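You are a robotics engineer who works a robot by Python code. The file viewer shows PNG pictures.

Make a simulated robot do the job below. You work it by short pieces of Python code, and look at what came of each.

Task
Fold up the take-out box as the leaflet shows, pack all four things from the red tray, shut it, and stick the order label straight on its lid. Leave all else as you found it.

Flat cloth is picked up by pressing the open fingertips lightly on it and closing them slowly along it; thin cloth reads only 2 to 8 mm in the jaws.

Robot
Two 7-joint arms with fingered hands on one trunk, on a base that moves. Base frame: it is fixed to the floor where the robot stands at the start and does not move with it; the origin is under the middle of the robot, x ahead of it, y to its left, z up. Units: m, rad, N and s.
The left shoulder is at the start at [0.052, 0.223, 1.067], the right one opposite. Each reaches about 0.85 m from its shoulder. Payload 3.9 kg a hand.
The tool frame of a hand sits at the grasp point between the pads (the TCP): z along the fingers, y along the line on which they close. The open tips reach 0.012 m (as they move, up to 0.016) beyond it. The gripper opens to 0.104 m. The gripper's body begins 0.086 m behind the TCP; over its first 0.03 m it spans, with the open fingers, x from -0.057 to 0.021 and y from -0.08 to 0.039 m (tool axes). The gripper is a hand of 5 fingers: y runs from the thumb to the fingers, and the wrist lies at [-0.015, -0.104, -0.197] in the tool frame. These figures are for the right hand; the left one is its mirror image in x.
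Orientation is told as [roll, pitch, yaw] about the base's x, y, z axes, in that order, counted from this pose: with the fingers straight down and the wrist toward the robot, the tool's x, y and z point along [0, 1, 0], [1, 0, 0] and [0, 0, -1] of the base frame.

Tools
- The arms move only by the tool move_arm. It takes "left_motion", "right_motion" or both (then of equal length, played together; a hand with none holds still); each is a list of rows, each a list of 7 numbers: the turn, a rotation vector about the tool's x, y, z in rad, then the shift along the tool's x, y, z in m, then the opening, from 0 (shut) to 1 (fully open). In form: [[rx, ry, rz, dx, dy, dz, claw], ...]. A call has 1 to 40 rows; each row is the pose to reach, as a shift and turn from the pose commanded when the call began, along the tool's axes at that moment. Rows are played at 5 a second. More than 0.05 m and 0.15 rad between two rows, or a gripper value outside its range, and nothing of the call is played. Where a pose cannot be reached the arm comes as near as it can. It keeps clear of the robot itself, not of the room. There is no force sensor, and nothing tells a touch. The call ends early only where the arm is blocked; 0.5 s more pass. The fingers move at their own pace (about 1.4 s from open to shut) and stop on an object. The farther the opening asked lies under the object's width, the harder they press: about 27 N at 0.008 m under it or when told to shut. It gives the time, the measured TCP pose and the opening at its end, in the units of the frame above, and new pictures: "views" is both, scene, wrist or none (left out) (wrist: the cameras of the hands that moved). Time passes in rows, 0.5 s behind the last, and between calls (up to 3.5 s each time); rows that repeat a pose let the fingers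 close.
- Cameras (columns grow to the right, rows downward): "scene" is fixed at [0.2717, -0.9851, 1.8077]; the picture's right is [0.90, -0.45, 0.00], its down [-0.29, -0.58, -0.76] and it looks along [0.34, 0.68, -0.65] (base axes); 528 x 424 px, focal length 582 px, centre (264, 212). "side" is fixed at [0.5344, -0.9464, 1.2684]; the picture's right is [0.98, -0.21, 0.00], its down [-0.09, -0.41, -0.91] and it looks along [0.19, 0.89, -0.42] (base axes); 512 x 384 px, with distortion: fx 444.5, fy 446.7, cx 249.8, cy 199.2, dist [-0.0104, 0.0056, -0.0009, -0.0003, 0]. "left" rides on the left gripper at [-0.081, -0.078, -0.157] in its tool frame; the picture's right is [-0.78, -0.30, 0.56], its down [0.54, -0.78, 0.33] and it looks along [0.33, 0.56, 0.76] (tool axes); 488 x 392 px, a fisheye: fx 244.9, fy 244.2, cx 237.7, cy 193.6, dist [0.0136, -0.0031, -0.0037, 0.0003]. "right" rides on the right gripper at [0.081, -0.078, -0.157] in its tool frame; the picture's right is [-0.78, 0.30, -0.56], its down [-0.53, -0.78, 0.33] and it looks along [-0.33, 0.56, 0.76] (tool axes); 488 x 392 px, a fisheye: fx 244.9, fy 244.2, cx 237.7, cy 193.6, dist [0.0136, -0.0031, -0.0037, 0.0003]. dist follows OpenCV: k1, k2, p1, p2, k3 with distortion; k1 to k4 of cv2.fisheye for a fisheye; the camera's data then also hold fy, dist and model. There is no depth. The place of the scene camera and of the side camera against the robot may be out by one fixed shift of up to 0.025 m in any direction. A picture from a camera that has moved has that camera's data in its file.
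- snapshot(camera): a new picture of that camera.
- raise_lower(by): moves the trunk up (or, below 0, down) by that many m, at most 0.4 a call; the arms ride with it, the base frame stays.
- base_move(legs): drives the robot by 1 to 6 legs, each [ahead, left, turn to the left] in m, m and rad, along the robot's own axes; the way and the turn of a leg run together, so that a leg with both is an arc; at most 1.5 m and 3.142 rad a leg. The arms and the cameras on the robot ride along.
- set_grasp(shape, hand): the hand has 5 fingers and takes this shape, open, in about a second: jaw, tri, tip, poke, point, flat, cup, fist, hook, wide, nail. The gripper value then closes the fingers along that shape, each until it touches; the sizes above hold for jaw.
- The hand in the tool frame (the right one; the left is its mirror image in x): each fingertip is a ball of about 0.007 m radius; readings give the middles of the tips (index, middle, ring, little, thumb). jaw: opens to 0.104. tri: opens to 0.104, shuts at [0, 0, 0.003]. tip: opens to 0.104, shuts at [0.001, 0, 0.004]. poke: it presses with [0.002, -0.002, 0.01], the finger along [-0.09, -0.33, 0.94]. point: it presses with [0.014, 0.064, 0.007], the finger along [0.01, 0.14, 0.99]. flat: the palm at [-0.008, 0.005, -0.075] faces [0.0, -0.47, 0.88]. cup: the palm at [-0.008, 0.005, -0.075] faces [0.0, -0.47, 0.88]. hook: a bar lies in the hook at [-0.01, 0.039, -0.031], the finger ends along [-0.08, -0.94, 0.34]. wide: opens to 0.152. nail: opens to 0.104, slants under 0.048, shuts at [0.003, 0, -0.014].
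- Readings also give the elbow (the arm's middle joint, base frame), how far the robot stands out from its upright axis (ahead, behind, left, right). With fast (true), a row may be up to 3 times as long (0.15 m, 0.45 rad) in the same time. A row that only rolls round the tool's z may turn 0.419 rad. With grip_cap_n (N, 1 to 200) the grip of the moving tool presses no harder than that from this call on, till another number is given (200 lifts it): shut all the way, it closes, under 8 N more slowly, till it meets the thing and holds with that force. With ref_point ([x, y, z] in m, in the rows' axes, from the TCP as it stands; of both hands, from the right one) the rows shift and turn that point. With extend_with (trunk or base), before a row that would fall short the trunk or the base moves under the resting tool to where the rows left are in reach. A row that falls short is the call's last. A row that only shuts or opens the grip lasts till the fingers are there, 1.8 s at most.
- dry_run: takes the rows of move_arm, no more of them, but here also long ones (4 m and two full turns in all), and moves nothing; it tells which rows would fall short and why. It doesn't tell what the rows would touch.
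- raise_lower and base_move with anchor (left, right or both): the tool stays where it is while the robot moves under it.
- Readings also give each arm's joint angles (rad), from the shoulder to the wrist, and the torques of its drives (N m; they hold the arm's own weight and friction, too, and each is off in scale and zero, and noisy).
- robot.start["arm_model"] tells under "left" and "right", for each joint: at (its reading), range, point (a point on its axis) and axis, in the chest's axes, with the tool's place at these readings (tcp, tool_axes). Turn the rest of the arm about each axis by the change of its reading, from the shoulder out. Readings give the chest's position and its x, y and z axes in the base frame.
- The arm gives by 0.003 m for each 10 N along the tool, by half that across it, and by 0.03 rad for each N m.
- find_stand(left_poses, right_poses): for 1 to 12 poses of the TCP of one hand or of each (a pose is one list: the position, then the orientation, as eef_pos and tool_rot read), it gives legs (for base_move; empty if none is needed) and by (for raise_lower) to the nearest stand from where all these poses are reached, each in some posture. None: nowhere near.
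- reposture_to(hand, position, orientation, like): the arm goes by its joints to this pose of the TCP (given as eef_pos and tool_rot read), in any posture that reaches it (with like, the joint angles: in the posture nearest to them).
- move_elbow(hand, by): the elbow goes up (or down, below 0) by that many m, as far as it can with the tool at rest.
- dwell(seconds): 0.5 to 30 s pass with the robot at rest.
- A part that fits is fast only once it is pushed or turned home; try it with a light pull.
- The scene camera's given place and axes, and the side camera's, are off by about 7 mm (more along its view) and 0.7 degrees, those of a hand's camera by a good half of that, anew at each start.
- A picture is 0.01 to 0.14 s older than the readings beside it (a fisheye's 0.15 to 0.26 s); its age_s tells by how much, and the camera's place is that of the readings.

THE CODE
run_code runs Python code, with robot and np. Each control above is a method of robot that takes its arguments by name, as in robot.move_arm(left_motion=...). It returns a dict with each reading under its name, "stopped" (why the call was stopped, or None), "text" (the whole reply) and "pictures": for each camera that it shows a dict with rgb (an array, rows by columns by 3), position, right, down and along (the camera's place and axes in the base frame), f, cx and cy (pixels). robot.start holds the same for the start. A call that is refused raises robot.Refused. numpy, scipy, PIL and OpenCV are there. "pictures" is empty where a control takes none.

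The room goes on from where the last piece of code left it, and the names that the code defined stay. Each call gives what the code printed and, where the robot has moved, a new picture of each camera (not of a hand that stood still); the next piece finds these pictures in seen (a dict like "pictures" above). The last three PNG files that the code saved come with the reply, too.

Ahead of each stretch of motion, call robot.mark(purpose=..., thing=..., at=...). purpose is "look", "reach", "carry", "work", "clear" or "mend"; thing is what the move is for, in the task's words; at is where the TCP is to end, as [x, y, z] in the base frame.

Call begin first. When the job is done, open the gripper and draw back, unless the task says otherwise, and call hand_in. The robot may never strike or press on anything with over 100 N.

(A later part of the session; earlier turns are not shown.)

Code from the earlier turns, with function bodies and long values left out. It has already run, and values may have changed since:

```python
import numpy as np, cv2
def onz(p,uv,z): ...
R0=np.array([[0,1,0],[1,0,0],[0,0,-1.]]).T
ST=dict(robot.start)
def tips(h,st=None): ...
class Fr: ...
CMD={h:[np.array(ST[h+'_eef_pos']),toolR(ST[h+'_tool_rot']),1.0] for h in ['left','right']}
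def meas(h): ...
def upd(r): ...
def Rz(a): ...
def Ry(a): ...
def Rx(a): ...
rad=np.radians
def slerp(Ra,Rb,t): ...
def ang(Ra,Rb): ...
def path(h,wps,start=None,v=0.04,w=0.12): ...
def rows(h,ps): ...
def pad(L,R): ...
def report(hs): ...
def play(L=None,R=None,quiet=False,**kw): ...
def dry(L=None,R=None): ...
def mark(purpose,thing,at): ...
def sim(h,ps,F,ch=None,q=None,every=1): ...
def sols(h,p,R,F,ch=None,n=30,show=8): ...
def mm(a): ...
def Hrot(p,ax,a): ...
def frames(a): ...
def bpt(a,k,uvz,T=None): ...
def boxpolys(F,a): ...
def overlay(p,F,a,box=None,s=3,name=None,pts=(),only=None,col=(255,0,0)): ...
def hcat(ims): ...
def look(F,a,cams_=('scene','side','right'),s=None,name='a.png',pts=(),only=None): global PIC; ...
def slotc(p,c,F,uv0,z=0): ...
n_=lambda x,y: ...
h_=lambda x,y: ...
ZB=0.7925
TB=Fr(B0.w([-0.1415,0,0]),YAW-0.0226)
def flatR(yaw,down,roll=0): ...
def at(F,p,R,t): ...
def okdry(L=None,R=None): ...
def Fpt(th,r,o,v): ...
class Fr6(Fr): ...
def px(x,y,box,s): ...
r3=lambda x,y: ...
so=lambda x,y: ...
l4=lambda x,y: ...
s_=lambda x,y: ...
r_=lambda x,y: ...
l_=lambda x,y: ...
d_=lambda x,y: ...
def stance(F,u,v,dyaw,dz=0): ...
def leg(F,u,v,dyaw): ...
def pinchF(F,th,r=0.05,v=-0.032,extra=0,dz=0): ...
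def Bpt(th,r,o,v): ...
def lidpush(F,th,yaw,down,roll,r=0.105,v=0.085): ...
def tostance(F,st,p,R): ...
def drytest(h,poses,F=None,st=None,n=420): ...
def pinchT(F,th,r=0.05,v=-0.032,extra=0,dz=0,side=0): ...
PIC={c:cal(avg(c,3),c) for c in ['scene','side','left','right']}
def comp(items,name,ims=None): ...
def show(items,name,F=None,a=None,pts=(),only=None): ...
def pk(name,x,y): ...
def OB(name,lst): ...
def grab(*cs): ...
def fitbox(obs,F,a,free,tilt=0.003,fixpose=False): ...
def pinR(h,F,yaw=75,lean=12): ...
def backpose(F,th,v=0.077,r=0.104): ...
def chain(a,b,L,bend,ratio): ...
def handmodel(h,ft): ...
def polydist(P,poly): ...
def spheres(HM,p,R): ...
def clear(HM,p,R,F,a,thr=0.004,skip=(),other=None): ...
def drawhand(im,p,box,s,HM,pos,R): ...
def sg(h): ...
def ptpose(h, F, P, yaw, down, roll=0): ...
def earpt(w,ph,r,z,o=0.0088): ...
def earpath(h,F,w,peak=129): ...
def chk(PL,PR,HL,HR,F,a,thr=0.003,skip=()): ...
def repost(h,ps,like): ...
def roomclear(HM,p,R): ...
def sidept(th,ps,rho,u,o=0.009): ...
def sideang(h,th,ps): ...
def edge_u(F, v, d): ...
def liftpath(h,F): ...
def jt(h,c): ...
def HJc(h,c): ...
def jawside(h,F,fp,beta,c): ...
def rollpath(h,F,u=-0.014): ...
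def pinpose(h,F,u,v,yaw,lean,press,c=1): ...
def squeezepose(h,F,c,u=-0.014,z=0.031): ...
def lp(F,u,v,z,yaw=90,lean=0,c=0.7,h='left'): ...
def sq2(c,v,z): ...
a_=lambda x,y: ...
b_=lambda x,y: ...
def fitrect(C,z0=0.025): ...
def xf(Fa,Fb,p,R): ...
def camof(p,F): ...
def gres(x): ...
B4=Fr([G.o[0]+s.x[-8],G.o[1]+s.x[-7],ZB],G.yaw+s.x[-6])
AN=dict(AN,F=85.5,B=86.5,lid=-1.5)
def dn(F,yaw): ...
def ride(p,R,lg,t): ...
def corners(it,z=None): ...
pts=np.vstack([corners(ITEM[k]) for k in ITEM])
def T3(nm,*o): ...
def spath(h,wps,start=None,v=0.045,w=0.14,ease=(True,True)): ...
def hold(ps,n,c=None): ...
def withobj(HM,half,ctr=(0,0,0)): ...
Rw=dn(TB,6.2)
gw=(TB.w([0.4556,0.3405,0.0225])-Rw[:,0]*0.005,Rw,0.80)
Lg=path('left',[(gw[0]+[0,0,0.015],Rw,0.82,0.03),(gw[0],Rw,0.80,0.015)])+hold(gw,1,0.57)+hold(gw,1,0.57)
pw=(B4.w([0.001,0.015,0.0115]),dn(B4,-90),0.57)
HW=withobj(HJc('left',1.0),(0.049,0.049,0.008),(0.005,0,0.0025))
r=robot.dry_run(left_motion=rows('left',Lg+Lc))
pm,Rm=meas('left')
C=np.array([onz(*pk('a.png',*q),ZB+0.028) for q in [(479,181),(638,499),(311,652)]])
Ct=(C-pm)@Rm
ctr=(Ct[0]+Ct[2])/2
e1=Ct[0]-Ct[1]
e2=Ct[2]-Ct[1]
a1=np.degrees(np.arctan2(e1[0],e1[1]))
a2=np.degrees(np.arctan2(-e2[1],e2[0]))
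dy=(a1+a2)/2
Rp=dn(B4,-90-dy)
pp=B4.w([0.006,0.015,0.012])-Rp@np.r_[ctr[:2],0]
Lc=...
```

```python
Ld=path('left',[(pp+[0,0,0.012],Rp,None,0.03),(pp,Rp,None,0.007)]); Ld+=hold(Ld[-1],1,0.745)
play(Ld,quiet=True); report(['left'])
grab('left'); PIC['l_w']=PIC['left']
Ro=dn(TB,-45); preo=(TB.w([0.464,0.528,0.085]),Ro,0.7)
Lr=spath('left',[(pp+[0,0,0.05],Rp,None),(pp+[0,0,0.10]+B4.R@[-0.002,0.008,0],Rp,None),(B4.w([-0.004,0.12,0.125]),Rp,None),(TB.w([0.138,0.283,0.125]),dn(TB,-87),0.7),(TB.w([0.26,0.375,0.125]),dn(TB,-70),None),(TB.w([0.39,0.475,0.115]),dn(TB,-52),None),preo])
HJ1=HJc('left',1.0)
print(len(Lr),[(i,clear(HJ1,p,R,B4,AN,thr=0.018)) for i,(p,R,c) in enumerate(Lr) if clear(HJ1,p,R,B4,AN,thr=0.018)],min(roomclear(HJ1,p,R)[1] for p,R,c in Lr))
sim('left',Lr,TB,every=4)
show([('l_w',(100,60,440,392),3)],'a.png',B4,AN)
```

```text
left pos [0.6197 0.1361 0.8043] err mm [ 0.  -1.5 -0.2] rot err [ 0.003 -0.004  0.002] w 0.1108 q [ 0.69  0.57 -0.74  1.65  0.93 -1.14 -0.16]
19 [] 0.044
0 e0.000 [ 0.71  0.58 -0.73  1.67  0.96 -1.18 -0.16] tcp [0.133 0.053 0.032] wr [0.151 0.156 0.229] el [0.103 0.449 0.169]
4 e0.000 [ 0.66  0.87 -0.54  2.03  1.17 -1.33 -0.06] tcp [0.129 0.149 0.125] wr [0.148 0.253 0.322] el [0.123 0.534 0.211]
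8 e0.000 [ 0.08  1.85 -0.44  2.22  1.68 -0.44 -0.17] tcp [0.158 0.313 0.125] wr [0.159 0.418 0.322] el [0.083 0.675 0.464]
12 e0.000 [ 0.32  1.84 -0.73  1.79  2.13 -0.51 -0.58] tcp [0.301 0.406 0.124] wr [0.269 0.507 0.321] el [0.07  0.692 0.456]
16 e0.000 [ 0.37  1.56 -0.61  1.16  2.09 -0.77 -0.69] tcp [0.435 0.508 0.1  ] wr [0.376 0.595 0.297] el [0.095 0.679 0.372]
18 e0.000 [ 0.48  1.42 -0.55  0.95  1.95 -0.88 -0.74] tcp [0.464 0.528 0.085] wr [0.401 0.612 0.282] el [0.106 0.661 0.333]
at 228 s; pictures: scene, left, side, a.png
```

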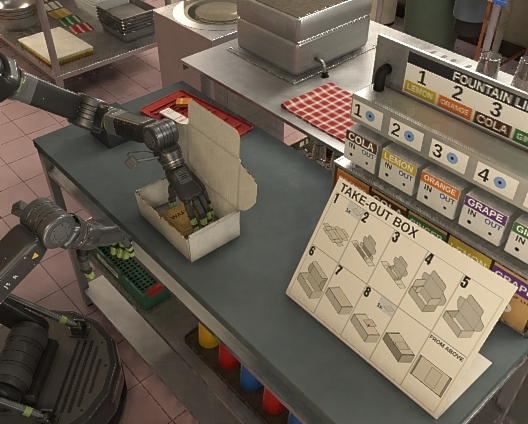

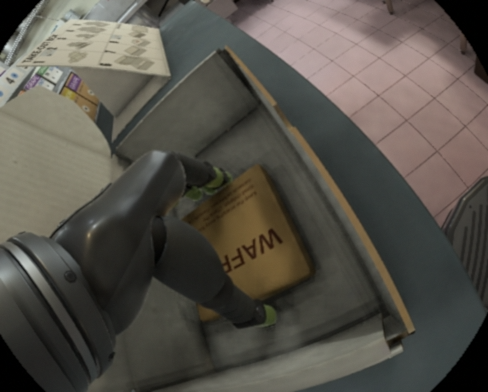

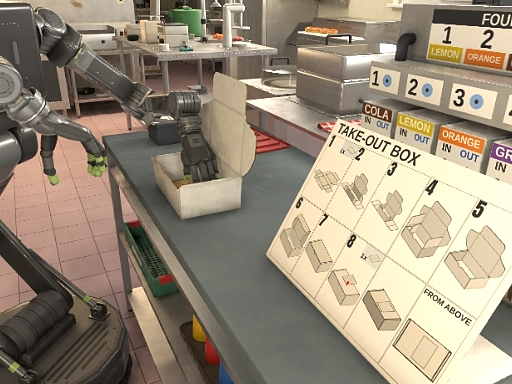

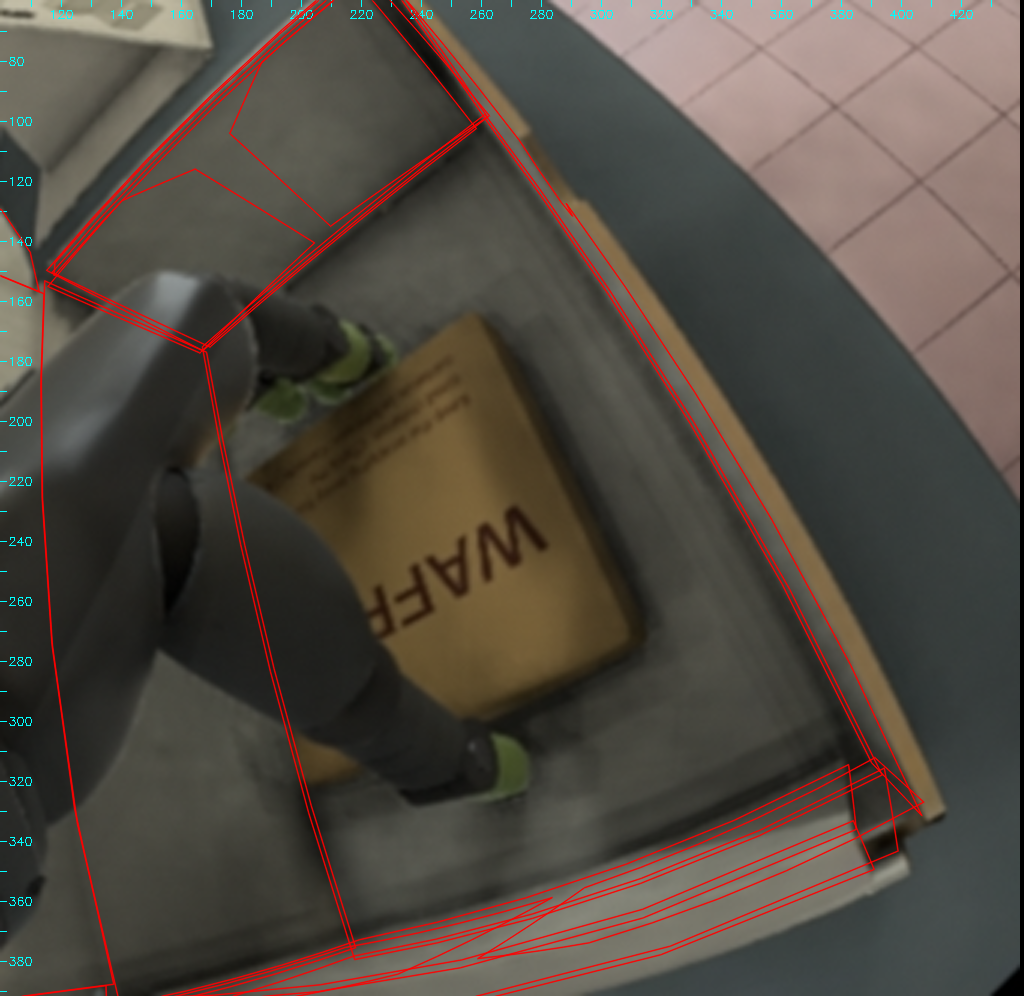

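```python
print('waffle',[B4.l(onz(*pk('a.png',*q),ZB+0.016)).round(4) for q in [(476,311),(632,640),(305,783)]])
Lr=spath('left',[(pp+[0,0,0.05],Rp,None),(pp+[0,0,0.10]+B4.R@[-0.002,0.008,0],Rp,None),(B4.w([-0.004,0.12,0.125]),Rp,None),(TB.w([0.135,0.283,0.125]),dn(TB,-80),0.7),(TB.w([0.27,0.36,0.122]),dn(TB,-52),None),(TB.w([0.39,0.465,0.115]),dn(TB,-45),None),preo])
print(len(Lr),[(i,clear(HJ1,p,R,B4,AN,thr=0.018)) for i,(p,R,c) in enumerate(Lr) if clear(HJ1,p,R,B4,AN,thr=0.018)])
if okdry(Lr):
    mark('reach','orange packet',TB.w([0.468,0.531,0.022])); play(Lr); print(TB.l(np.array(ST['left_elbow'])))
    upd(robot.set_grasp(shape='tri',hand='left')); CMD['left'][2]=1.0; print(ST['left_fingertips'],ST['left_width']); TT=np.array(ST['left_fingertips'])
    grab('left'); PIC['l3']=PIC['left']; show([('left',(140,130,400,392),4)],'a.png',B4,AN,pts=pts)
```

```text
waffle [array([-0.0411, -0.0325,  0.016 ]), array([-0.0403,  0.0666,  0.016 ]), array([0.0586, 0.0654, 0.016 ])]
19 []
left pos [0.8167 0.6784 0.8793] err mm [-1.8 -3.3  1.8] rot err [ 0.005  0.002 -0.001] w 0.1058 q [ 0.46  1.44 -0.56  1.    1.95 -0.86 -0.71]
[0.10608917 0.66616512 0.3406    ]
[[-0.0083, 0.0575, 0.0029], [0.0095, 0.0597, 0.0022], [0.0242, -0.0068, -0.0534], [0.0376, -0.0089, -0.0549], [0.0006, -0.0591, 0.001]] 0.0937
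at 234 s; pictures: scene, left, side, a.png
```

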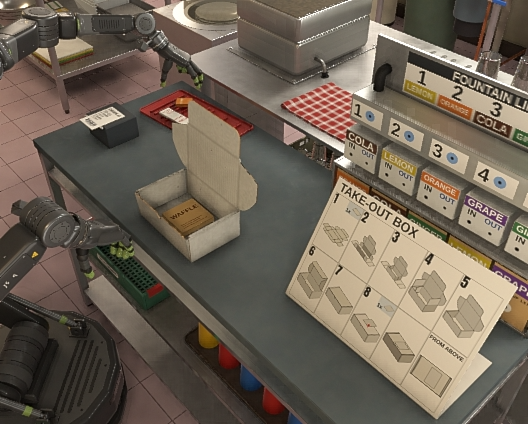

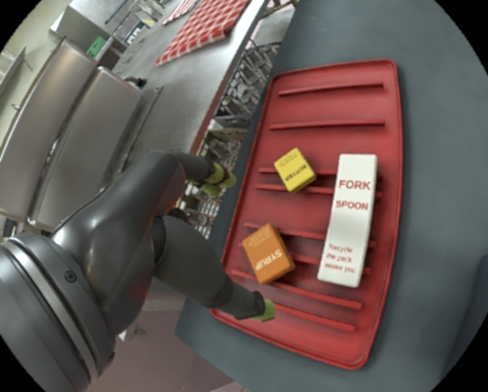

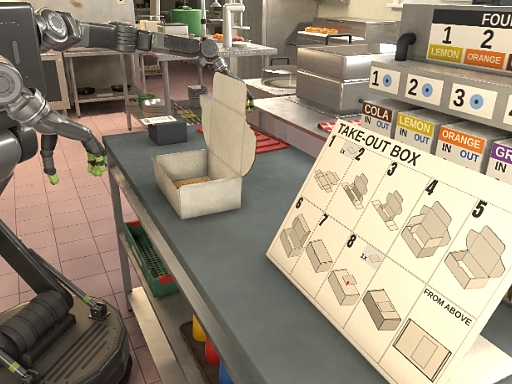

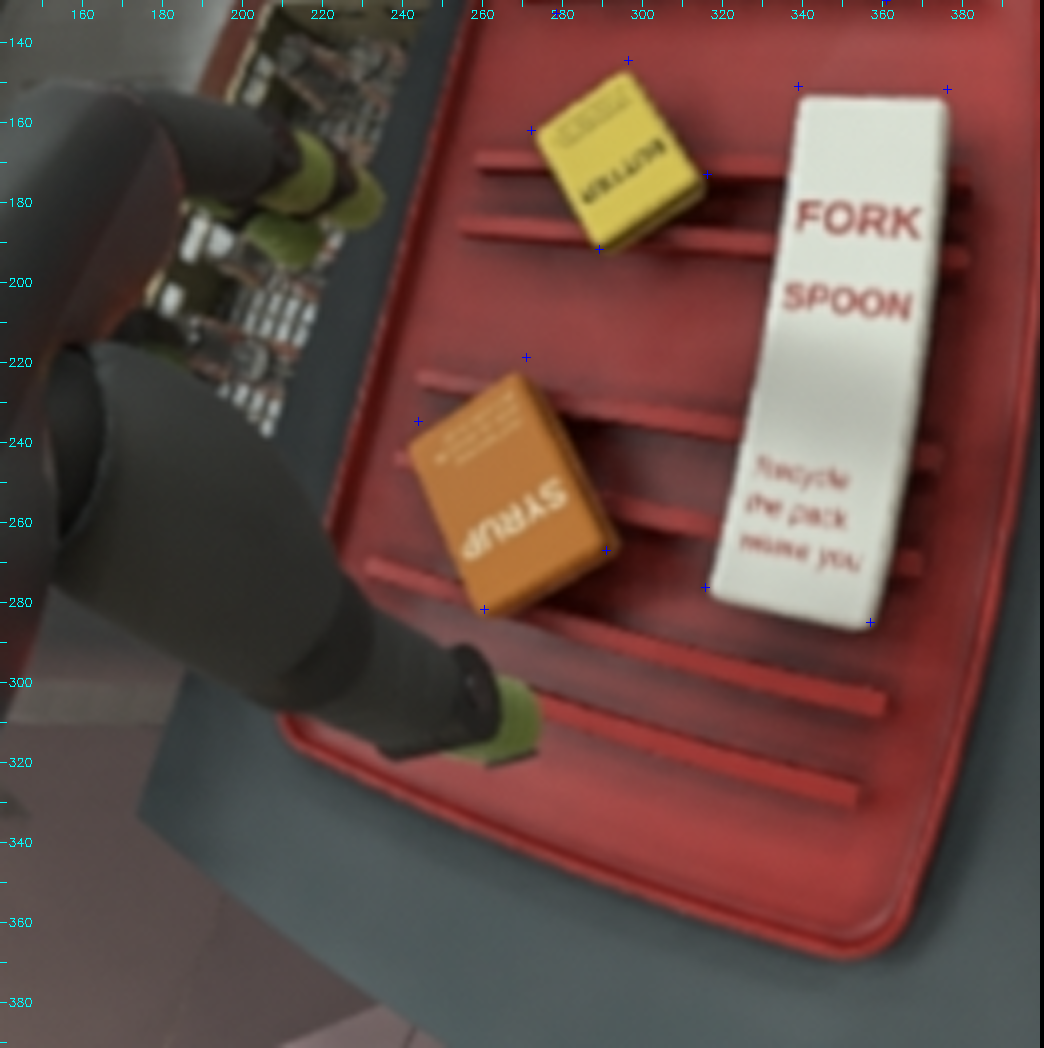

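```python
T3('white NL',('c.png',181,512),('c.png',1030,397),('a.png',870,630));T3('white FL',('c.png',144,353),('c.png',934,320),('a.png',708,597))
T3('rib L1',('c.png',173,543),('c.png',1050,443),('a.png',884,698));T3('rib L2',('c.png',133,548),('c.png',1025,500),('a.png',857,792))
T3('syr far',('c.png',757,112),('a.png',406,446));T3('syr left',('c.png',789,279),('a.png',483,620));T3('syr near',('c.png',872,266),('a.png',606,540),('c.png',134,238))
def rect(name,qs,z):
    C=np.array([TB.l(onz(*pk(name,*q),ZB+z)) for q in qs]); c=C.mean(0); e1=(C[0]-C[1]+C[3]-C[2])/2; e2=(C[1]-C[2]+C[0]-C[3])/2
    print(z,c.round(4),'e1',round(np.linalg.norm(e1),4),round(np.degrees(np.arctan2(e1[1],e1[0])),1),'e2',round(np.linalg.norm(e2),4),round(np.degrees(np.arctan2(e2[1],e2[0])),1)); return c
for z in (0.024,0.028): rect('a.png',[(519,371),(606,540),(483,620),(406,446)],z)
for z in (0.019,0.023): rect('a.png',[(627,70),(701,176),(598,245),(534,139)],z)
for z in (0.018,0.022): rect('a.png',[(946,99),(870,630),(708,597),(802,96)],z)
for a,b in [((478,158),(968,186)),((463,226),(968,255)),((418,378),(940,455)),((395,458),(920,560)),((366,566),(884,698))]: print('rib',[TB.l(onz(*pk('a.png',*q),ZB+0.011)).round(3)[:2] for q in (a,b)])
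```

```text
white NL [0.3707 0.5364 0.0195] [[0.3, 0.2], [-0.1, 0.4], [-0.5, -0.6]]
white FL [0.4101 0.5403 0.0196] [[0.8, 0.4], [-0.4, 0.8], [-0.8, -1.2]]
rib L1 [0.3626 0.5501 0.0119] [[0.8, 0.1], [-0.7, 0.8], [-0.0, -1.0]]
rib L2 [0.3612 0.5732 0.0083] [[0.4, 0.1], [-0.2, 0.7], [-0.5, -1.1]]
syr far [0.5064 0.5306 0.0191] [[0.3, 0.3], [-0.7, -0.5]]
syr left [0.4634 0.5665 0.0204] [[0.2, 0.2], [-0.4, -0.4]]
syr near [0.4377 0.5372 0.0222] [[-0.2, -0.9], [-0.6, 1.0], [0.1, 0.9]]
0.024 [0.4688 0.5337 0.024 ] e1 0.0528 -41.0 e2 0.0387 -130.6
0.028 [0.4665 0.5335 0.028 ] e1 0.0519 -41.0 e2 0.038 -130.6
0.019 [0.4712 0.4366 0.019 ] e1 0.0423 -43.0 e2 0.0337 -133.8
0.023 [0.469  0.4382 0.023 ] e1 0.0415 -43.0 e2 0.0331 -133.8
0.018 [0.3963 0.4747 0.018 ] e1 0.1294 -84.3 e2 0.0391 -173.9
0.022 [0.3954 0.4755 0.022 ] e1 0.1271 -84.3 e2 0.0384 -173.9
rib [array([0.521, 0.44 ]), array([0.375, 0.428])]
rib [array([0.518, 0.463]), array([0.372, 0.446])]
rib [array([0.515, 0.511]), array([0.367, 0.494])]
rib [array([0.513, 0.536]), array([0.365, 0.519])]
rib [array([0.51 , 0.568]), array([0.362, 0.551])]
at 234 s; pictures: none, as the robot has not moved
```

```python
Ro=dn(TB,-41); go=(TB.w([0.469,0.5335,0.0205]),Ro,0.68)
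Lg=path('left',[(go[0]+[0,0,0.03],Ro,0.72,0.02),(go[0]+[0,0,0.008],Ro,0.68,0.022),(go[0],Ro,0.68,0.01)])+hold(go,2,0.38)
mark('reach','syrup',go[0]); play(Lg,grip_cap_n=12)
print(ST['left_fingertips'],TB.l(tips('left')).round(4))
grab('left'); PIC['l4']=PIC['left']; show([('left',(160,100,440,360),4)],'b.png')
```

```text
left pos [0.8222 0.6863 0.8153] err mm [ 0.3 -2.   2.3] rot err [ 0.     0.    -0.002] w 0.0492 q [ 0.43  1.32 -0.56  0.88  1.92 -0.77 -0.74]
[[-0.0094, 0.0327, 0.0044], [0.0077, 0.0317, 0.0035], [0.0252, -0.0066, -0.0623], [0.0358, -0.0082, -0.0671], [0.0005, -0.0333, 0.0034]] [[0.4872 0.5029 0.0184]
 [0.4977 0.5164 0.0193]
 [0.4803 0.5548 0.0851]
 [0.4861 0.5638 0.0899]
 [0.444  0.5538 0.0194]]
at 237 s; pictures: scene, left, side, b.png
```

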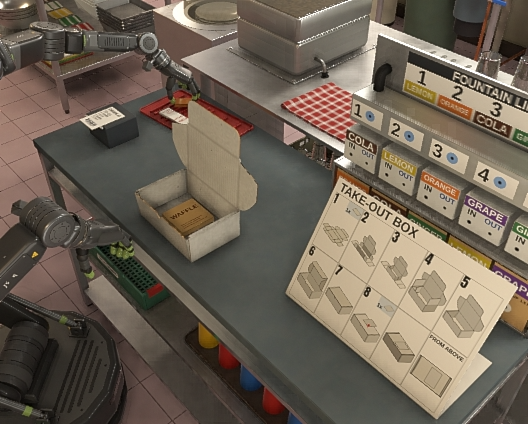

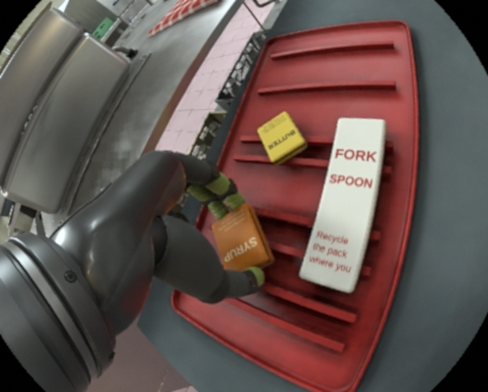

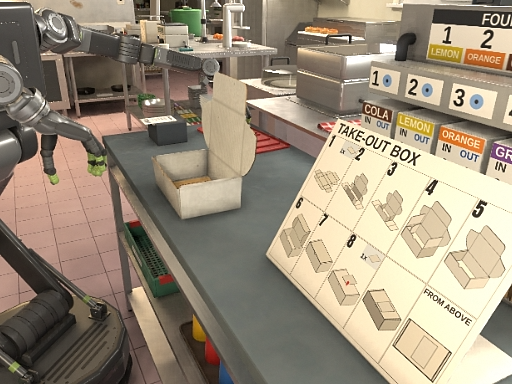

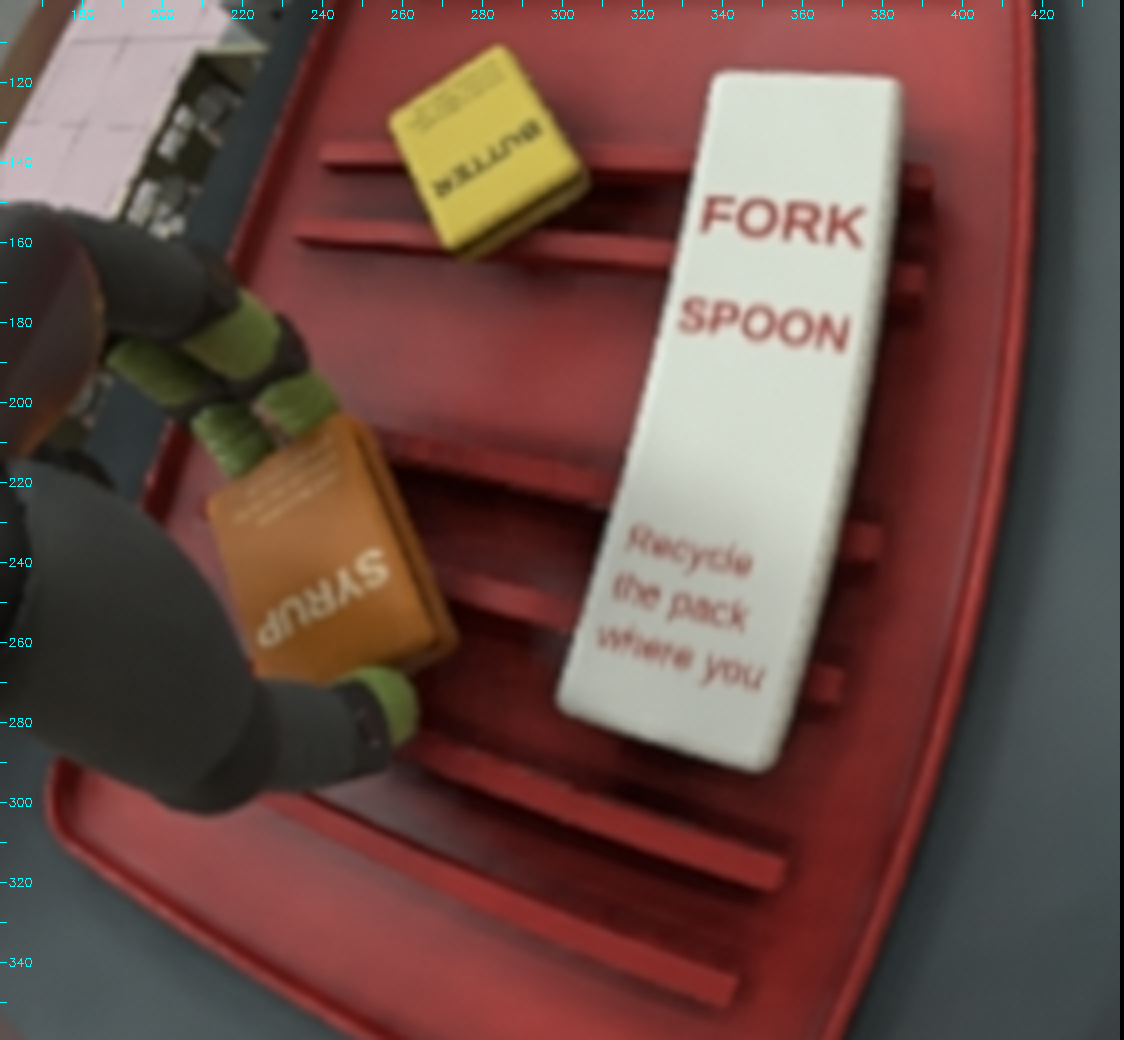

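```python
PIC['l4']=PIC['left']
T3('but1',('a.png',627,70),('b.png',501,42));T3('but2',('a.png',701,176),('b.png',584,167));T3('but3',('a.png',598,245),('b.png',448,252));T3('but4',('a.png',534,139),('b.png',387,121))
for z in (0.018,0.02,0.022): rect('b.png',[(501,42),(584,167),(448,252),(387,121)],z)
for z in (0.018,0.02,0.022): rect('b.png',[(897,76),(768,775),(553,705),(713,69)],z)
pm,Rm=meas('left'); C=np.array([onz(*pk('b.png',*q),ZB+0.025) for q in [(345,413),(437,637),(207,499)]]); print(((C-pm)@Rm).round(4))
TS=np.array([[-0.0094,0.007,0.0044],[0.0077,0.007,0.0035],[0.025,-0.0066,-0.06],[0.036,-0.008,-0.063],[0.0005,-0.007,0.0034]])
def HT(wd):
    t=TS.copy(); t[:2,1]+=wd/2; t[4,1]-=wd/2; return handmodel('left',t)
HS=withobj(HT(0.053),(0.0195,0.0265,0.007),(0,0,0.005))
Rp=dn(B4,0); pp=B4.w([0.003,-0.060,0.012])
Lc=spath('left',[(go[0]+[0,0,0.035],Ro,None),(TB.w([0.40,0.47,0.105]),dn(TB,-45),None),(TB.w([0.27,0.365,0.12]),dn(TB,-52),None),(TB.w([0.14,0.275,0.122]),dn(TB,-58),None),(B4.w([-0.008,0.10,0.122]),dn(B4,-35),None),(B4.w([0.0,-0.035,0.11]),dn(B4,-8),None),(pp+[0,0,0.06],Rp,None),(pp+[0,0,0.03],Rp,None)])
print(len(Lc),[(i,clear(HS,p,R,B4,AN,thr=0.02)) for i,(p,R,c) in enumerate(Lc) if clear(HS,p,R,B4,AN,thr=0.02)],min(roomclear(HS,p,R)[1] for p,R,c in Lc))
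print(clear(HT(0.066),pp,Rp,B4,AN,thr=0.015))
sim('left',Lc,TB,every=3); print(okdry(Lc))
```

```text
but1 [0.4672 0.4164 0.0325] [[0.2, -0.1], [-0.2, 0.1]]
but2 [0.4387 0.4434 0.0307] [[0.2, -0.1], [-0.3, 0.1]]
but3 [0.4616 0.4657 0.0298] [[0.1, -0.2], [-0.2, 0.2]]
but4 [0.489  0.4391 0.032 ] [[0.6, -0.6], [-0.8, 0.7]]
0.018 [0.4737 0.4337 0.018 ] e1 0.044 -43.9 e2 0.034 -133.9
0.02 [0.4722 0.4348 0.02  ] e1 0.0435 -43.9 e2 0.0336 -133.9
0.022 [0.4707 0.4359 0.022 ] e1 0.043 -43.9 e2 0.0332 -133.9
0.018 [0.3983 0.4723 0.018 ] e1 0.1299 -84.0 e2 0.0394 -175.0
0.02 [0.3977 0.4729 0.02  ] e1 0.1284 -84.0 e2 0.0389 -175.0
0.022 [0.3972 0.4735 0.022 ] e1 0.1268 -84.0 e2 0.0384 -175.0
[[-0.019   0.0229 -0.0022]
 [-0.0195 -0.0284 -0.0022]
 [ 0.019   0.0241 -0.0022]]
21 [(19, {'B:middleM': 20, 'lid:middleP': 18, 'lid:middleM': 19}), (20, {'B:middleP': 17, 'B:middleM': 18, 'lid:middleP': 17, 'lid:middleM': 18})] 0.065
{'base:indexT': 0, 'base:middleT': 1, 'base:thumbT': 1, 'B:middleP': 13, 'B:middleM': 13, 'B:middleT': 15, 'table:indexT': 3}
0 e0.000 [ 0.45  1.34 -0.56  0.88  1.91 -0.8  -0.72] tcp [0.469 0.534 0.041] wr [0.4   0.613 0.238] el [0.108 0.654 0.31 ]
3 e0.000 [ 0.24  1.7  -0.61  1.46  1.99 -0.56 -0.37] tcp [0.396 0.467 0.106] wr [0.333 0.551 0.303] el [0.087 0.688 0.414]
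6 e0.000 [ 0.03  1.92 -0.52  1.92  1.6  -0.33  0.22] tcp [0.295 0.384 0.119] wr [0.241 0.475 0.316] el [0.082 0.672 0.483]
9 e0.000 [ 0.07  1.83 -0.43  2.3   0.96 -0.59  0.87] tcp [0.182 0.319 0.122] wr [0.135 0.413 0.319] el [0.086 0.679 0.455]
12 e0.000 [ 0.49  0.92 -0.49  2.35  0.65 -1.57  0.83] tcp [0.13  0.207 0.122] wr [0.069 0.294 0.319] el [0.105 0.572 0.203]
15 e0.000 [ 0.81  0.43 -0.79  1.98  0.28 -1.91  1.11] tcp [0.125 0.079 0.12 ] wr [0.037 0.137 0.317] el [0.096 0.396 0.172]
18 e0.000 [ 0.93  0.08 -0.87  1.41  0.05 -1.89  1.4 ] tcp [ 0.132 -0.021  0.08 ] wr [ 0.029 -0.001  0.277] el [0.048 0.287 0.185]
20 e0.000 [ 0.89  0.07 -0.89  1.34  0.02 -1.82  1.45] tcp [ 0.133 -0.022  0.042] wr [ 0.028 -0.005  0.239] el [0.039 0.29  0.173]
True
at 237 s; pictures: scene, side
```

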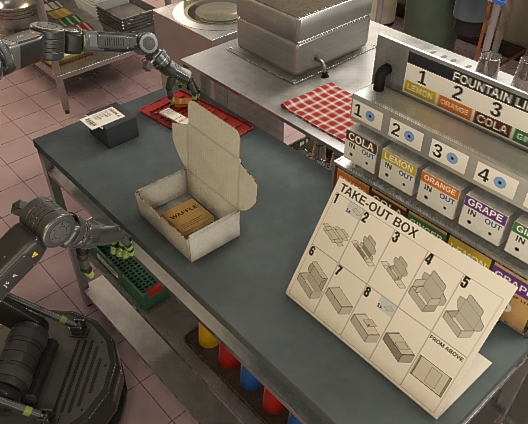

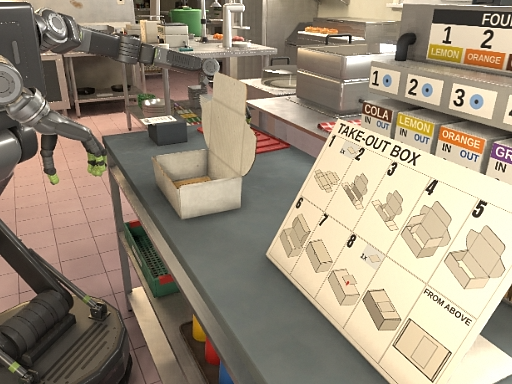

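```python
mark('carry','syrup',pp); play(Lc); print(TB.l(np.array(ST['left_elbow'])))
grab('left'); show([('left',(100,60,440,392),3)],'a.png',B4,AN)
```

```text
left pos [0.6382 0.0628 0.8346] err mm [-0.3 -2.2  0.1] rot err [-0.     0.001 -0.003] w 0.049 q [ 0.88  0.08 -0.89  1.35  0.02 -1.82  1.45]
[0.04076148 0.28812012 0.1749    ]
at 243 s; pictures: scene, left, side, a.png
```

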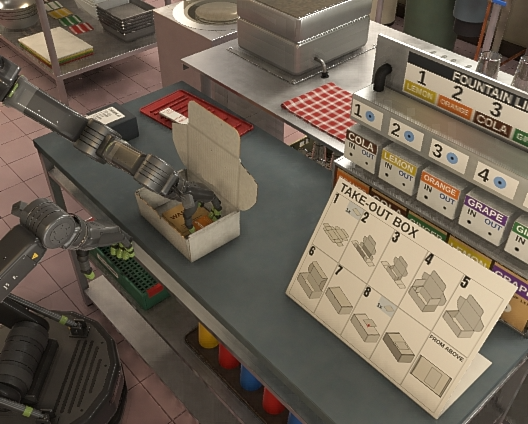

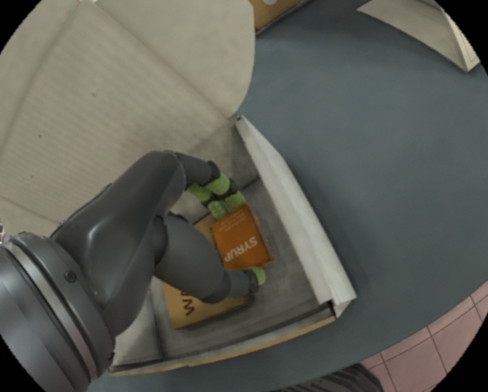

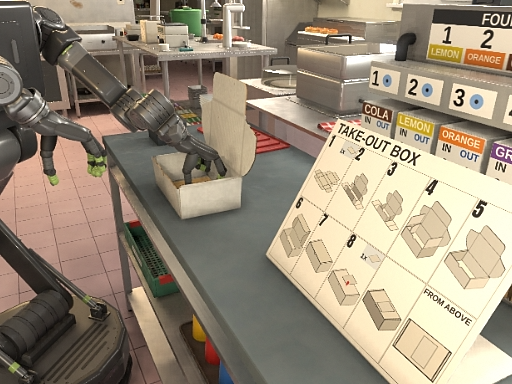

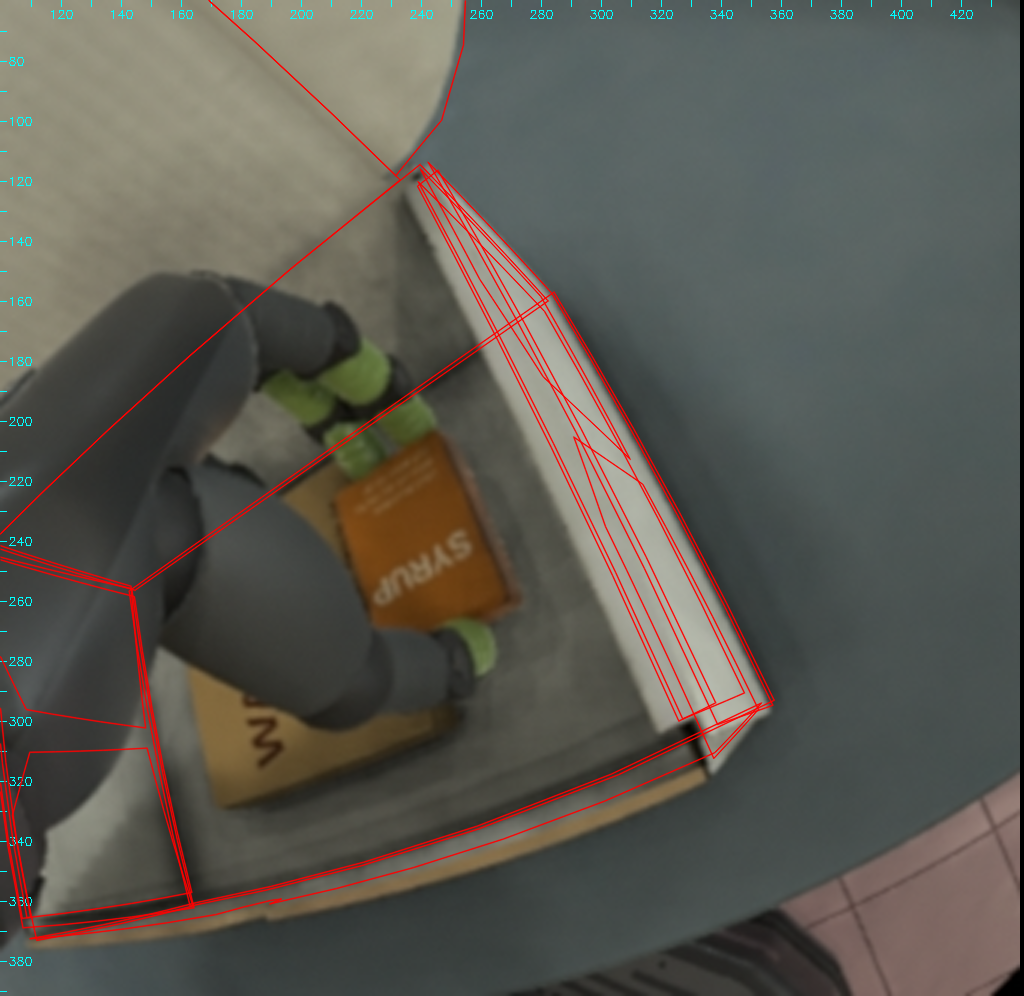

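```python
print('waffle',[B4.l(onz(*pk('a.png',*q),ZB+0.016)).round(4) for q in [(222,808),(460,712)]], 'TCP',B4.l(meas('left')[0]))
pp=B4.w([0.003,-0.0575,0.012])
Ld=path('left',[(pp+[0,0,0.01],Rp,None,0.03),(pp,Rp,None,0.01)]); Ld+=hold(Ld[-1],1,0.63)
Rwh=dn(TB,5.6); gwh=(TB.w([0.3972,0.4735,0.019]),Rwh,0.52)
Lr=spath('left',[(pp+[0,0,0.05],Rp,None),(pp+[0,0,0.095]+B4.R@[-0.004,0.012,0],dn(B4,-4),None),(B4.w([-0.008,0.10,0.122]),dn(B4,-32),None),(TB.w([0.14,0.275,0.122]),dn(TB,-50),0.6),(TB.w([0.27,0.365,0.12]),dn(TB,-28),None),(TB.w([0.37,0.45,0.10]),dn(TB,-2),None),(gwh[0]+[0,0,0.04],Rwh,0.55)],start=Ld[-1])
H6=HT(0.066)
print(len(Lr),[(i,clear(H6,p,R,B4,AN,thr=0.014)) for i,(p,R,c) in enumerate(Lr) if clear(H6,p,R,B4,AN,thr=0.014)],min(roomclear(H6,p,R)[1] for p,R,c in Lr))
sim('left',Lr,TB,every=3); print(okdry(Ld+Lr))
```

```text
waffle [array([-0.0417,  0.0659,  0.016 ]), array([-0.0411, -0.0403,  0.016 ])] TCP [ 0.00220432 -0.06202498  0.0421    ]
19 [] 0.062
0 e0.000 [ 0.87  0.09 -0.89  1.35  0.02 -1.8   1.45] tcp [ 0.133 -0.02   0.032] wr [ 0.028 -0.002  0.23 ] el [0.037 0.294 0.169]
3 e0.000 [ 0.88  0.27 -0.83  1.76  0.17 -1.95  1.23] tcp [0.125 0.029 0.116] wr [0.028 0.071 0.313] el [0.076 0.338 0.178]
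6 e0.000 [ 0.61  0.7  -0.6   2.25  0.46 -1.79  0.96] tcp [0.126 0.161 0.122] wr [0.051 0.234 0.319] el [0.1   0.495 0.173]
9 e0.000 [-0.1   1.3  -0.01  2.42  0.83 -1.22  0.83] tcp [0.147 0.29  0.122] wr [0.087 0.377 0.319] el [0.076 0.678 0.293]
12 e0.000 [-0.39  1.26  0.4   2.15  0.88 -1.18  0.76] tcp [0.259 0.358 0.12 ] wr [0.176 0.423 0.318] el [0.053 0.698 0.291]
15 e0.000 [-0.34  1.26  0.38  1.85  0.81 -1.2   0.89] tcp [0.354 0.436 0.106] wr [0.252 0.463 0.304] el [0.057 0.695 0.29 ]
18 e0.000 [-0.16  1.28  0.1   1.63  0.73 -1.12  1.06] tcp [0.397 0.473 0.059] wr [0.292 0.478 0.256] el [0.07  0.682 0.287]
True
at 243 s; pictures: scene, side
```

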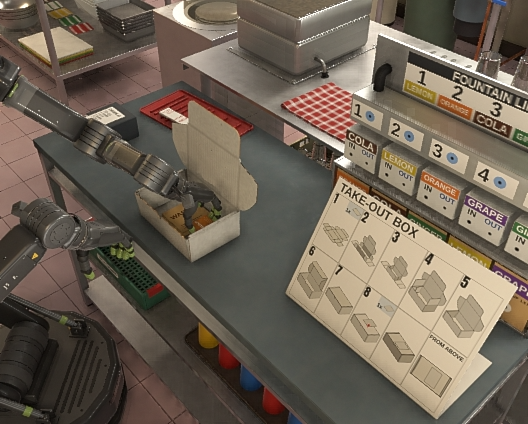

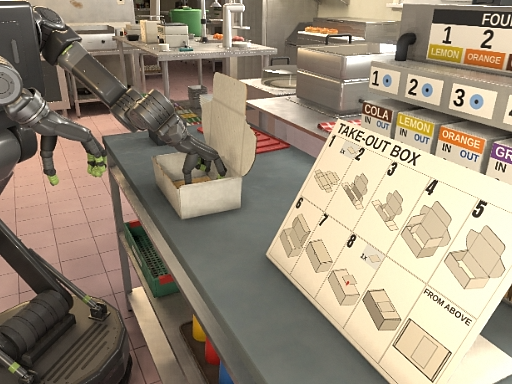

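```python
play(Ld); grab('left'); PIC['l_s']=PIC['left']
Lr2=Lr[:-2]+path('left',[(gwh[0]+[0,0,0.012],Rwh,0.53,0.025),(gwh[0],Rwh,0.53,0.012)],start=Lr[-3])+hold(gwh,2,0.25)
mark('reach','cutlery pack',gwh[0]); play(Lr2)
print(ST['left_fingertips'],TB.l(tips('left')).round(4))
grab('left'); show([('l_s',(140,140,380,360),3),('left',(100,130,380,392),2.5)],'a.png')
```

```text
left pos [0.6371 0.0659 0.8054] err mm [-0.8 -1.5  0.9] rot err [ 0.002 -0.001 -0.003] w 0.0678 q [ 0.84  0.08 -0.91  1.31 -0.   -1.76  1.47]
left pos [0.768  0.6119 0.8124] err mm [ 0.2 -0.1  0.9] rot err [0.003 0.001 0.002] w 0.0355 q [ 0.15  1.45 -0.5   1.6   0.75 -0.91  1.31]
[[-0.0098, 0.0233, 0.0039], [0.0087, 0.0249, 0.0031], [0.0245, -0.0052, -0.065], [0.0364, -0.0059, -0.0702], [-0.0006, -0.0246, 0.0027]] [[0.4215 0.466  0.016 ]
 [0.4212 0.4845 0.0168]
 [0.3897 0.497  0.085 ]
 [0.3879 0.5088 0.0902]
 [0.3729 0.4703 0.0172]]
at 252 s; pictures: scene, left, side, a.png
```

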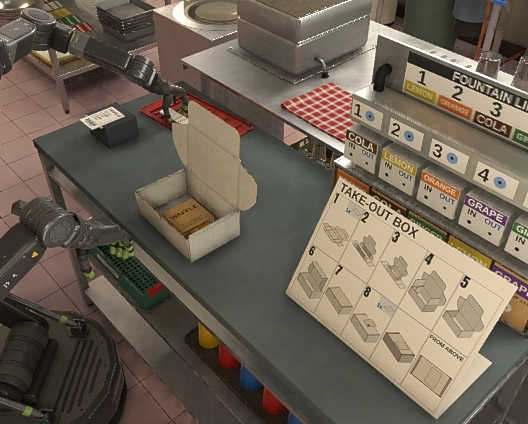

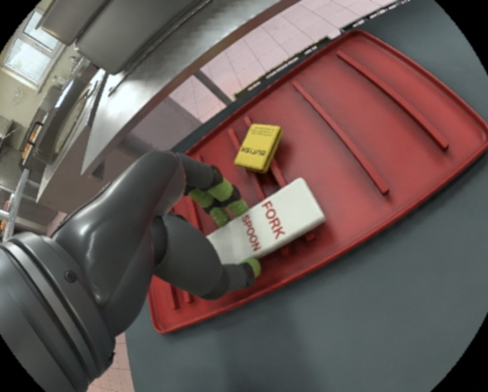

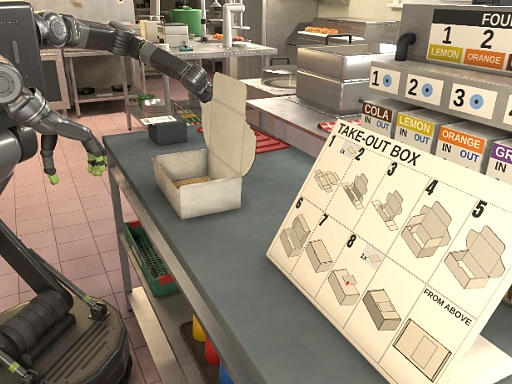

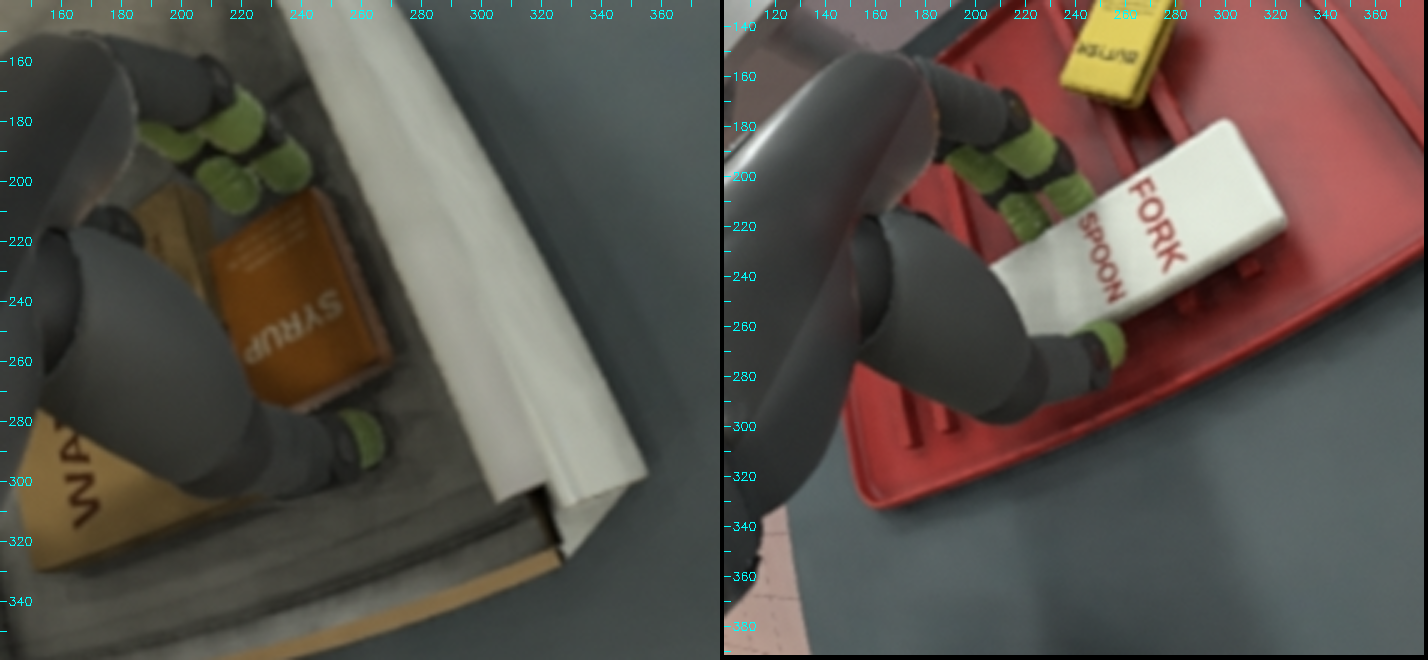

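```python
PIC['l5']=PIC['left']
show([('l5',(220,105,335,235),6),('l4',(245,100,320,175),6)],'b.png')
HWh=withobj(HT(0.039),(0.065,0.0195,0.005),(0,0,0.005))
Rp=dn(B4,0); pp=B4.w([0.018,0.010,0.0275])
Lc=spath('left',[(gwh[0]+[0,0,0.035],Rwh,None),(TB.w([0.36,0.43,0.105]),dn(TB,-8),None),(TB.w([0.26,0.36,0.122]),dn(TB,-32),None),(TB.w([0.132,0.28,0.125]),dn(TB,-50),None),(B4.w([-0.008,0.13,0.125]),dn(B4,-30),None),(B4.w([0.006,0.025,0.108]),dn(B4,-5),None),(B4.w([0.016,0.010,0.065]),Rp,None),(pp+[0,0,0.012],Rp,None),(pp,Rp,None)])
print(len(Lc),[(i,clear(HWh,p,R,B4,AN,thr=0.014)) for i,(p,R,c) in enumerate(Lc) if clear(HWh,p,R,B4,AN,thr=0.014)],min(roomclear(HWh,p,R)[1] for p,R,c in Lc))
print(clear(HT(0.05),pp,Rp,B4,AN,thr=0.015))
sim('left',Lc,TB,every=3); print(okdry(Lc))
```

```text
19 [(16, {'lid:middleP': 10, 'lid:middleM': 10}), (17, {'B:indexP': 12, 'B:indexM': 12, 'B:middleP': 5, 'B:middleM': 6, 'B:middleT': 12, 'lid:indexP': 12, 'lid:indexM': 12, 'lid:middleP': 5, 'lid:middleM': 6}), (18, {'B:indexP': 11, 'B:indexM': 12, 'B:middleP': 5, 'B:middleM': 5, 'B:middleT': 11, 'lid:indexP': 14, 'lid:middleP': 9, 'lid:middleM': 10})] 0.062
{'B:indexP': 9, 'B:indexM': 9, 'B:indexT': 11, 'B:middleP': 2, 'B:middleM': 2, 'B:middleT': 7, 'lid:indexP': 11, 'lid:indexM': 12, 'lid:middleP': 7, 'lid:middleM': 7}
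0 e0.000 [ 0.15  1.49 -0.49  1.62  0.79 -0.91  1.31] tcp [0.397 0.474 0.039] wr [0.292 0.478 0.236] el [0.094 0.679 0.348]
3 e0.000 [ 0.15  1.73 -0.48  1.91  0.95 -0.81  1.19] tcp [0.34  0.413 0.111] wr [0.242 0.452 0.309] el [0.088 0.685 0.427]
6 e0.000 [ 0.16  1.79 -0.49  2.21  0.88 -0.75  1.14] tcp [0.237 0.348 0.123] wr [0.16 0.42 0.32] el [0.083 0.684 0.446]
9 e0.000 [ 0.16  1.38 -0.3   2.46  0.82 -1.18  0.92] tcp [0.132 0.28  0.125] wr [0.076 0.369 0.322] el [0.095 0.672 0.317]
12 e0.000 [ 0.69  0.66 -0.7   2.23  0.41 -1.88  1.11] tcp [0.126 0.154 0.125] wr [0.041 0.218 0.322] el [0.109 0.476 0.179]
15 e0.000 [ 0.97  0.39 -1.    1.78  0.32 -1.99  1.52] tcp [0.139 0.06  0.105] wr [0.036 0.085 0.303] el [0.11  0.362 0.206]
18 e0.000 [ 0.85  0.33 -1.    1.6   0.18 -1.84  1.56] tcp [0.149 0.047 0.027] wr [0.045 0.065 0.225] el [0.083 0.361 0.172]
True
at 252 s; pictures: scene, side, b.png
```

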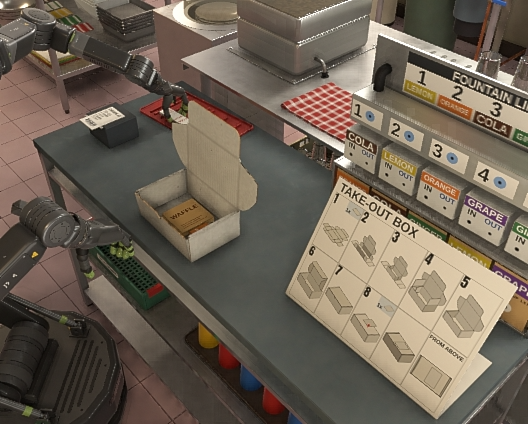

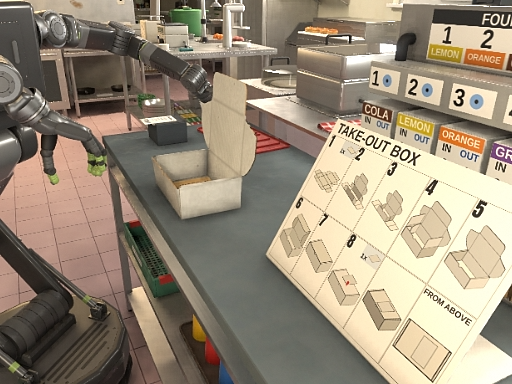

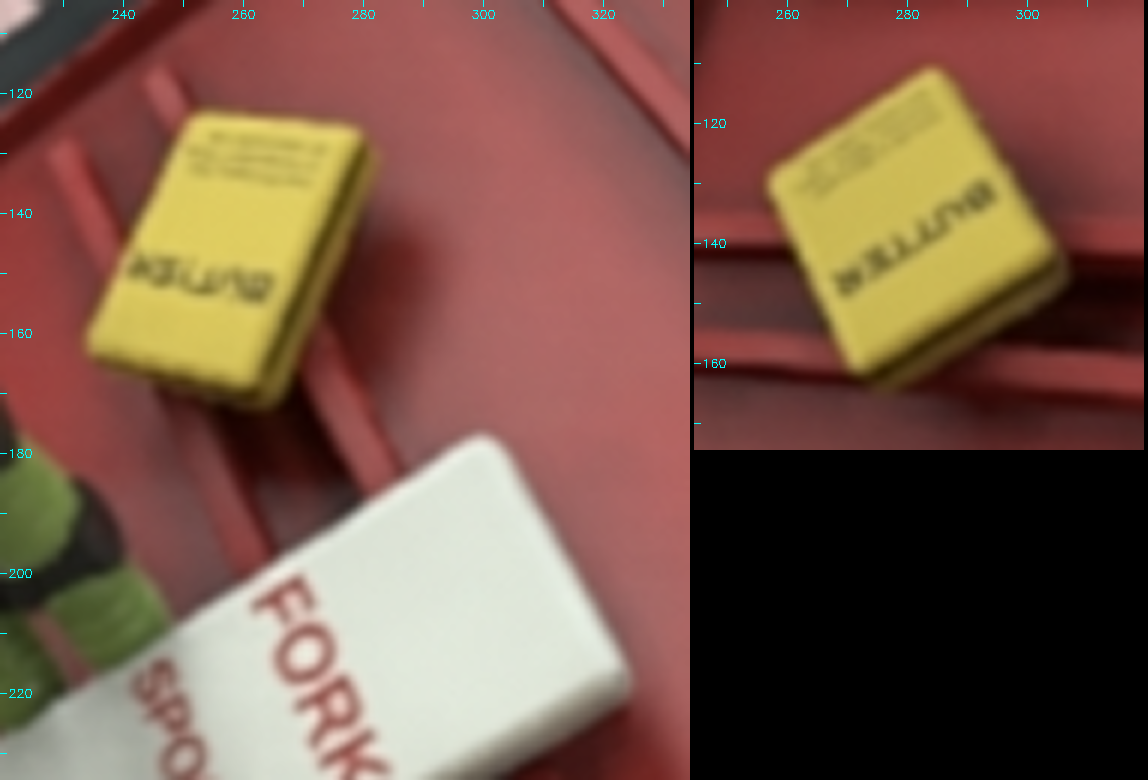

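```python
Cb=np.array([T3('but',('b.png',*a),('b.png',*b)) for a,b in [((364,124),(935,64)),((261,386),(1058,250)),((85,350),(856,377)),((192,108),(765,182))]]); print(TB.l(Cb.mean(0)))
T3('rib1 far',('b.png',156,66),(lambda:('b.png',156,66))()) if False else None
Rp=Rz(B4.yaw)@Ry(rad(-4))@R0; pp=B4.w([0.017,0.010,0.028])
Lc=spath('left',[(gwh[0]+[0,0,0.035],Rwh,None),(TB.w([0.36,0.43,0.105]),dn(TB,-8),None),(TB.w([0.26,0.36,0.122]),dn(TB,-32),None),(TB.w([0.134,0.28,0.125]),dn(TB,-52),None),(B4.w([-0.008,0.13,0.125]),dn(B4,-32),None),(B4.w([0.006,0.025,0.108]),Rz(rad(-6))@Rp,None),(B4.w([0.015,0.010,0.065]),Rp,None),(pp+[0,0,0.012],Rp,None),(pp,Rp,None)])
print(clear(HT(0.05),pp,Rp,B4,AN,thr=0.012))
if okdry(Lc):
    mark('carry','cutlery pack',pp); play(Lc); print(TB.l(np.array(ST['left_elbow'])))
    grab('left'); show([('left',(60,60,440,392),3)],'a.png')
```

```text
but [0.4782 0.4064 0.0183] [[0.1, 0.3], [-0.3, -0.2]]
but [0.4465 0.4365 0.0176] [[0.0, 0.1], [-0.1, -0.1]]
but [0.4696 0.4613 0.0185] [[-0.0, -0.0], [0.0, 0.0]]
but [0.5016 0.4305 0.0183] [[0.3, 0.6], [-0.6, -0.4]]
[0.47396153 0.43368552 0.01819159]
{'B:middleP': 6, 'B:middleM': 7, 'B:middleT': 9, 'lid:middleP': 8, 'lid:middleM': 8}
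left pos [0.6335 0.132  0.8246] err mm [-2.3 -4.3  4.1] rot err [-0.003 -0.004 -0.   ] w 0.0355 q [ 0.84  0.31 -1.02  1.62  0.09 -1.86  1.57]
[0.07549303 0.35859053 0.167     ]
at 256 s; pictures: scene, left, side, a.png
```

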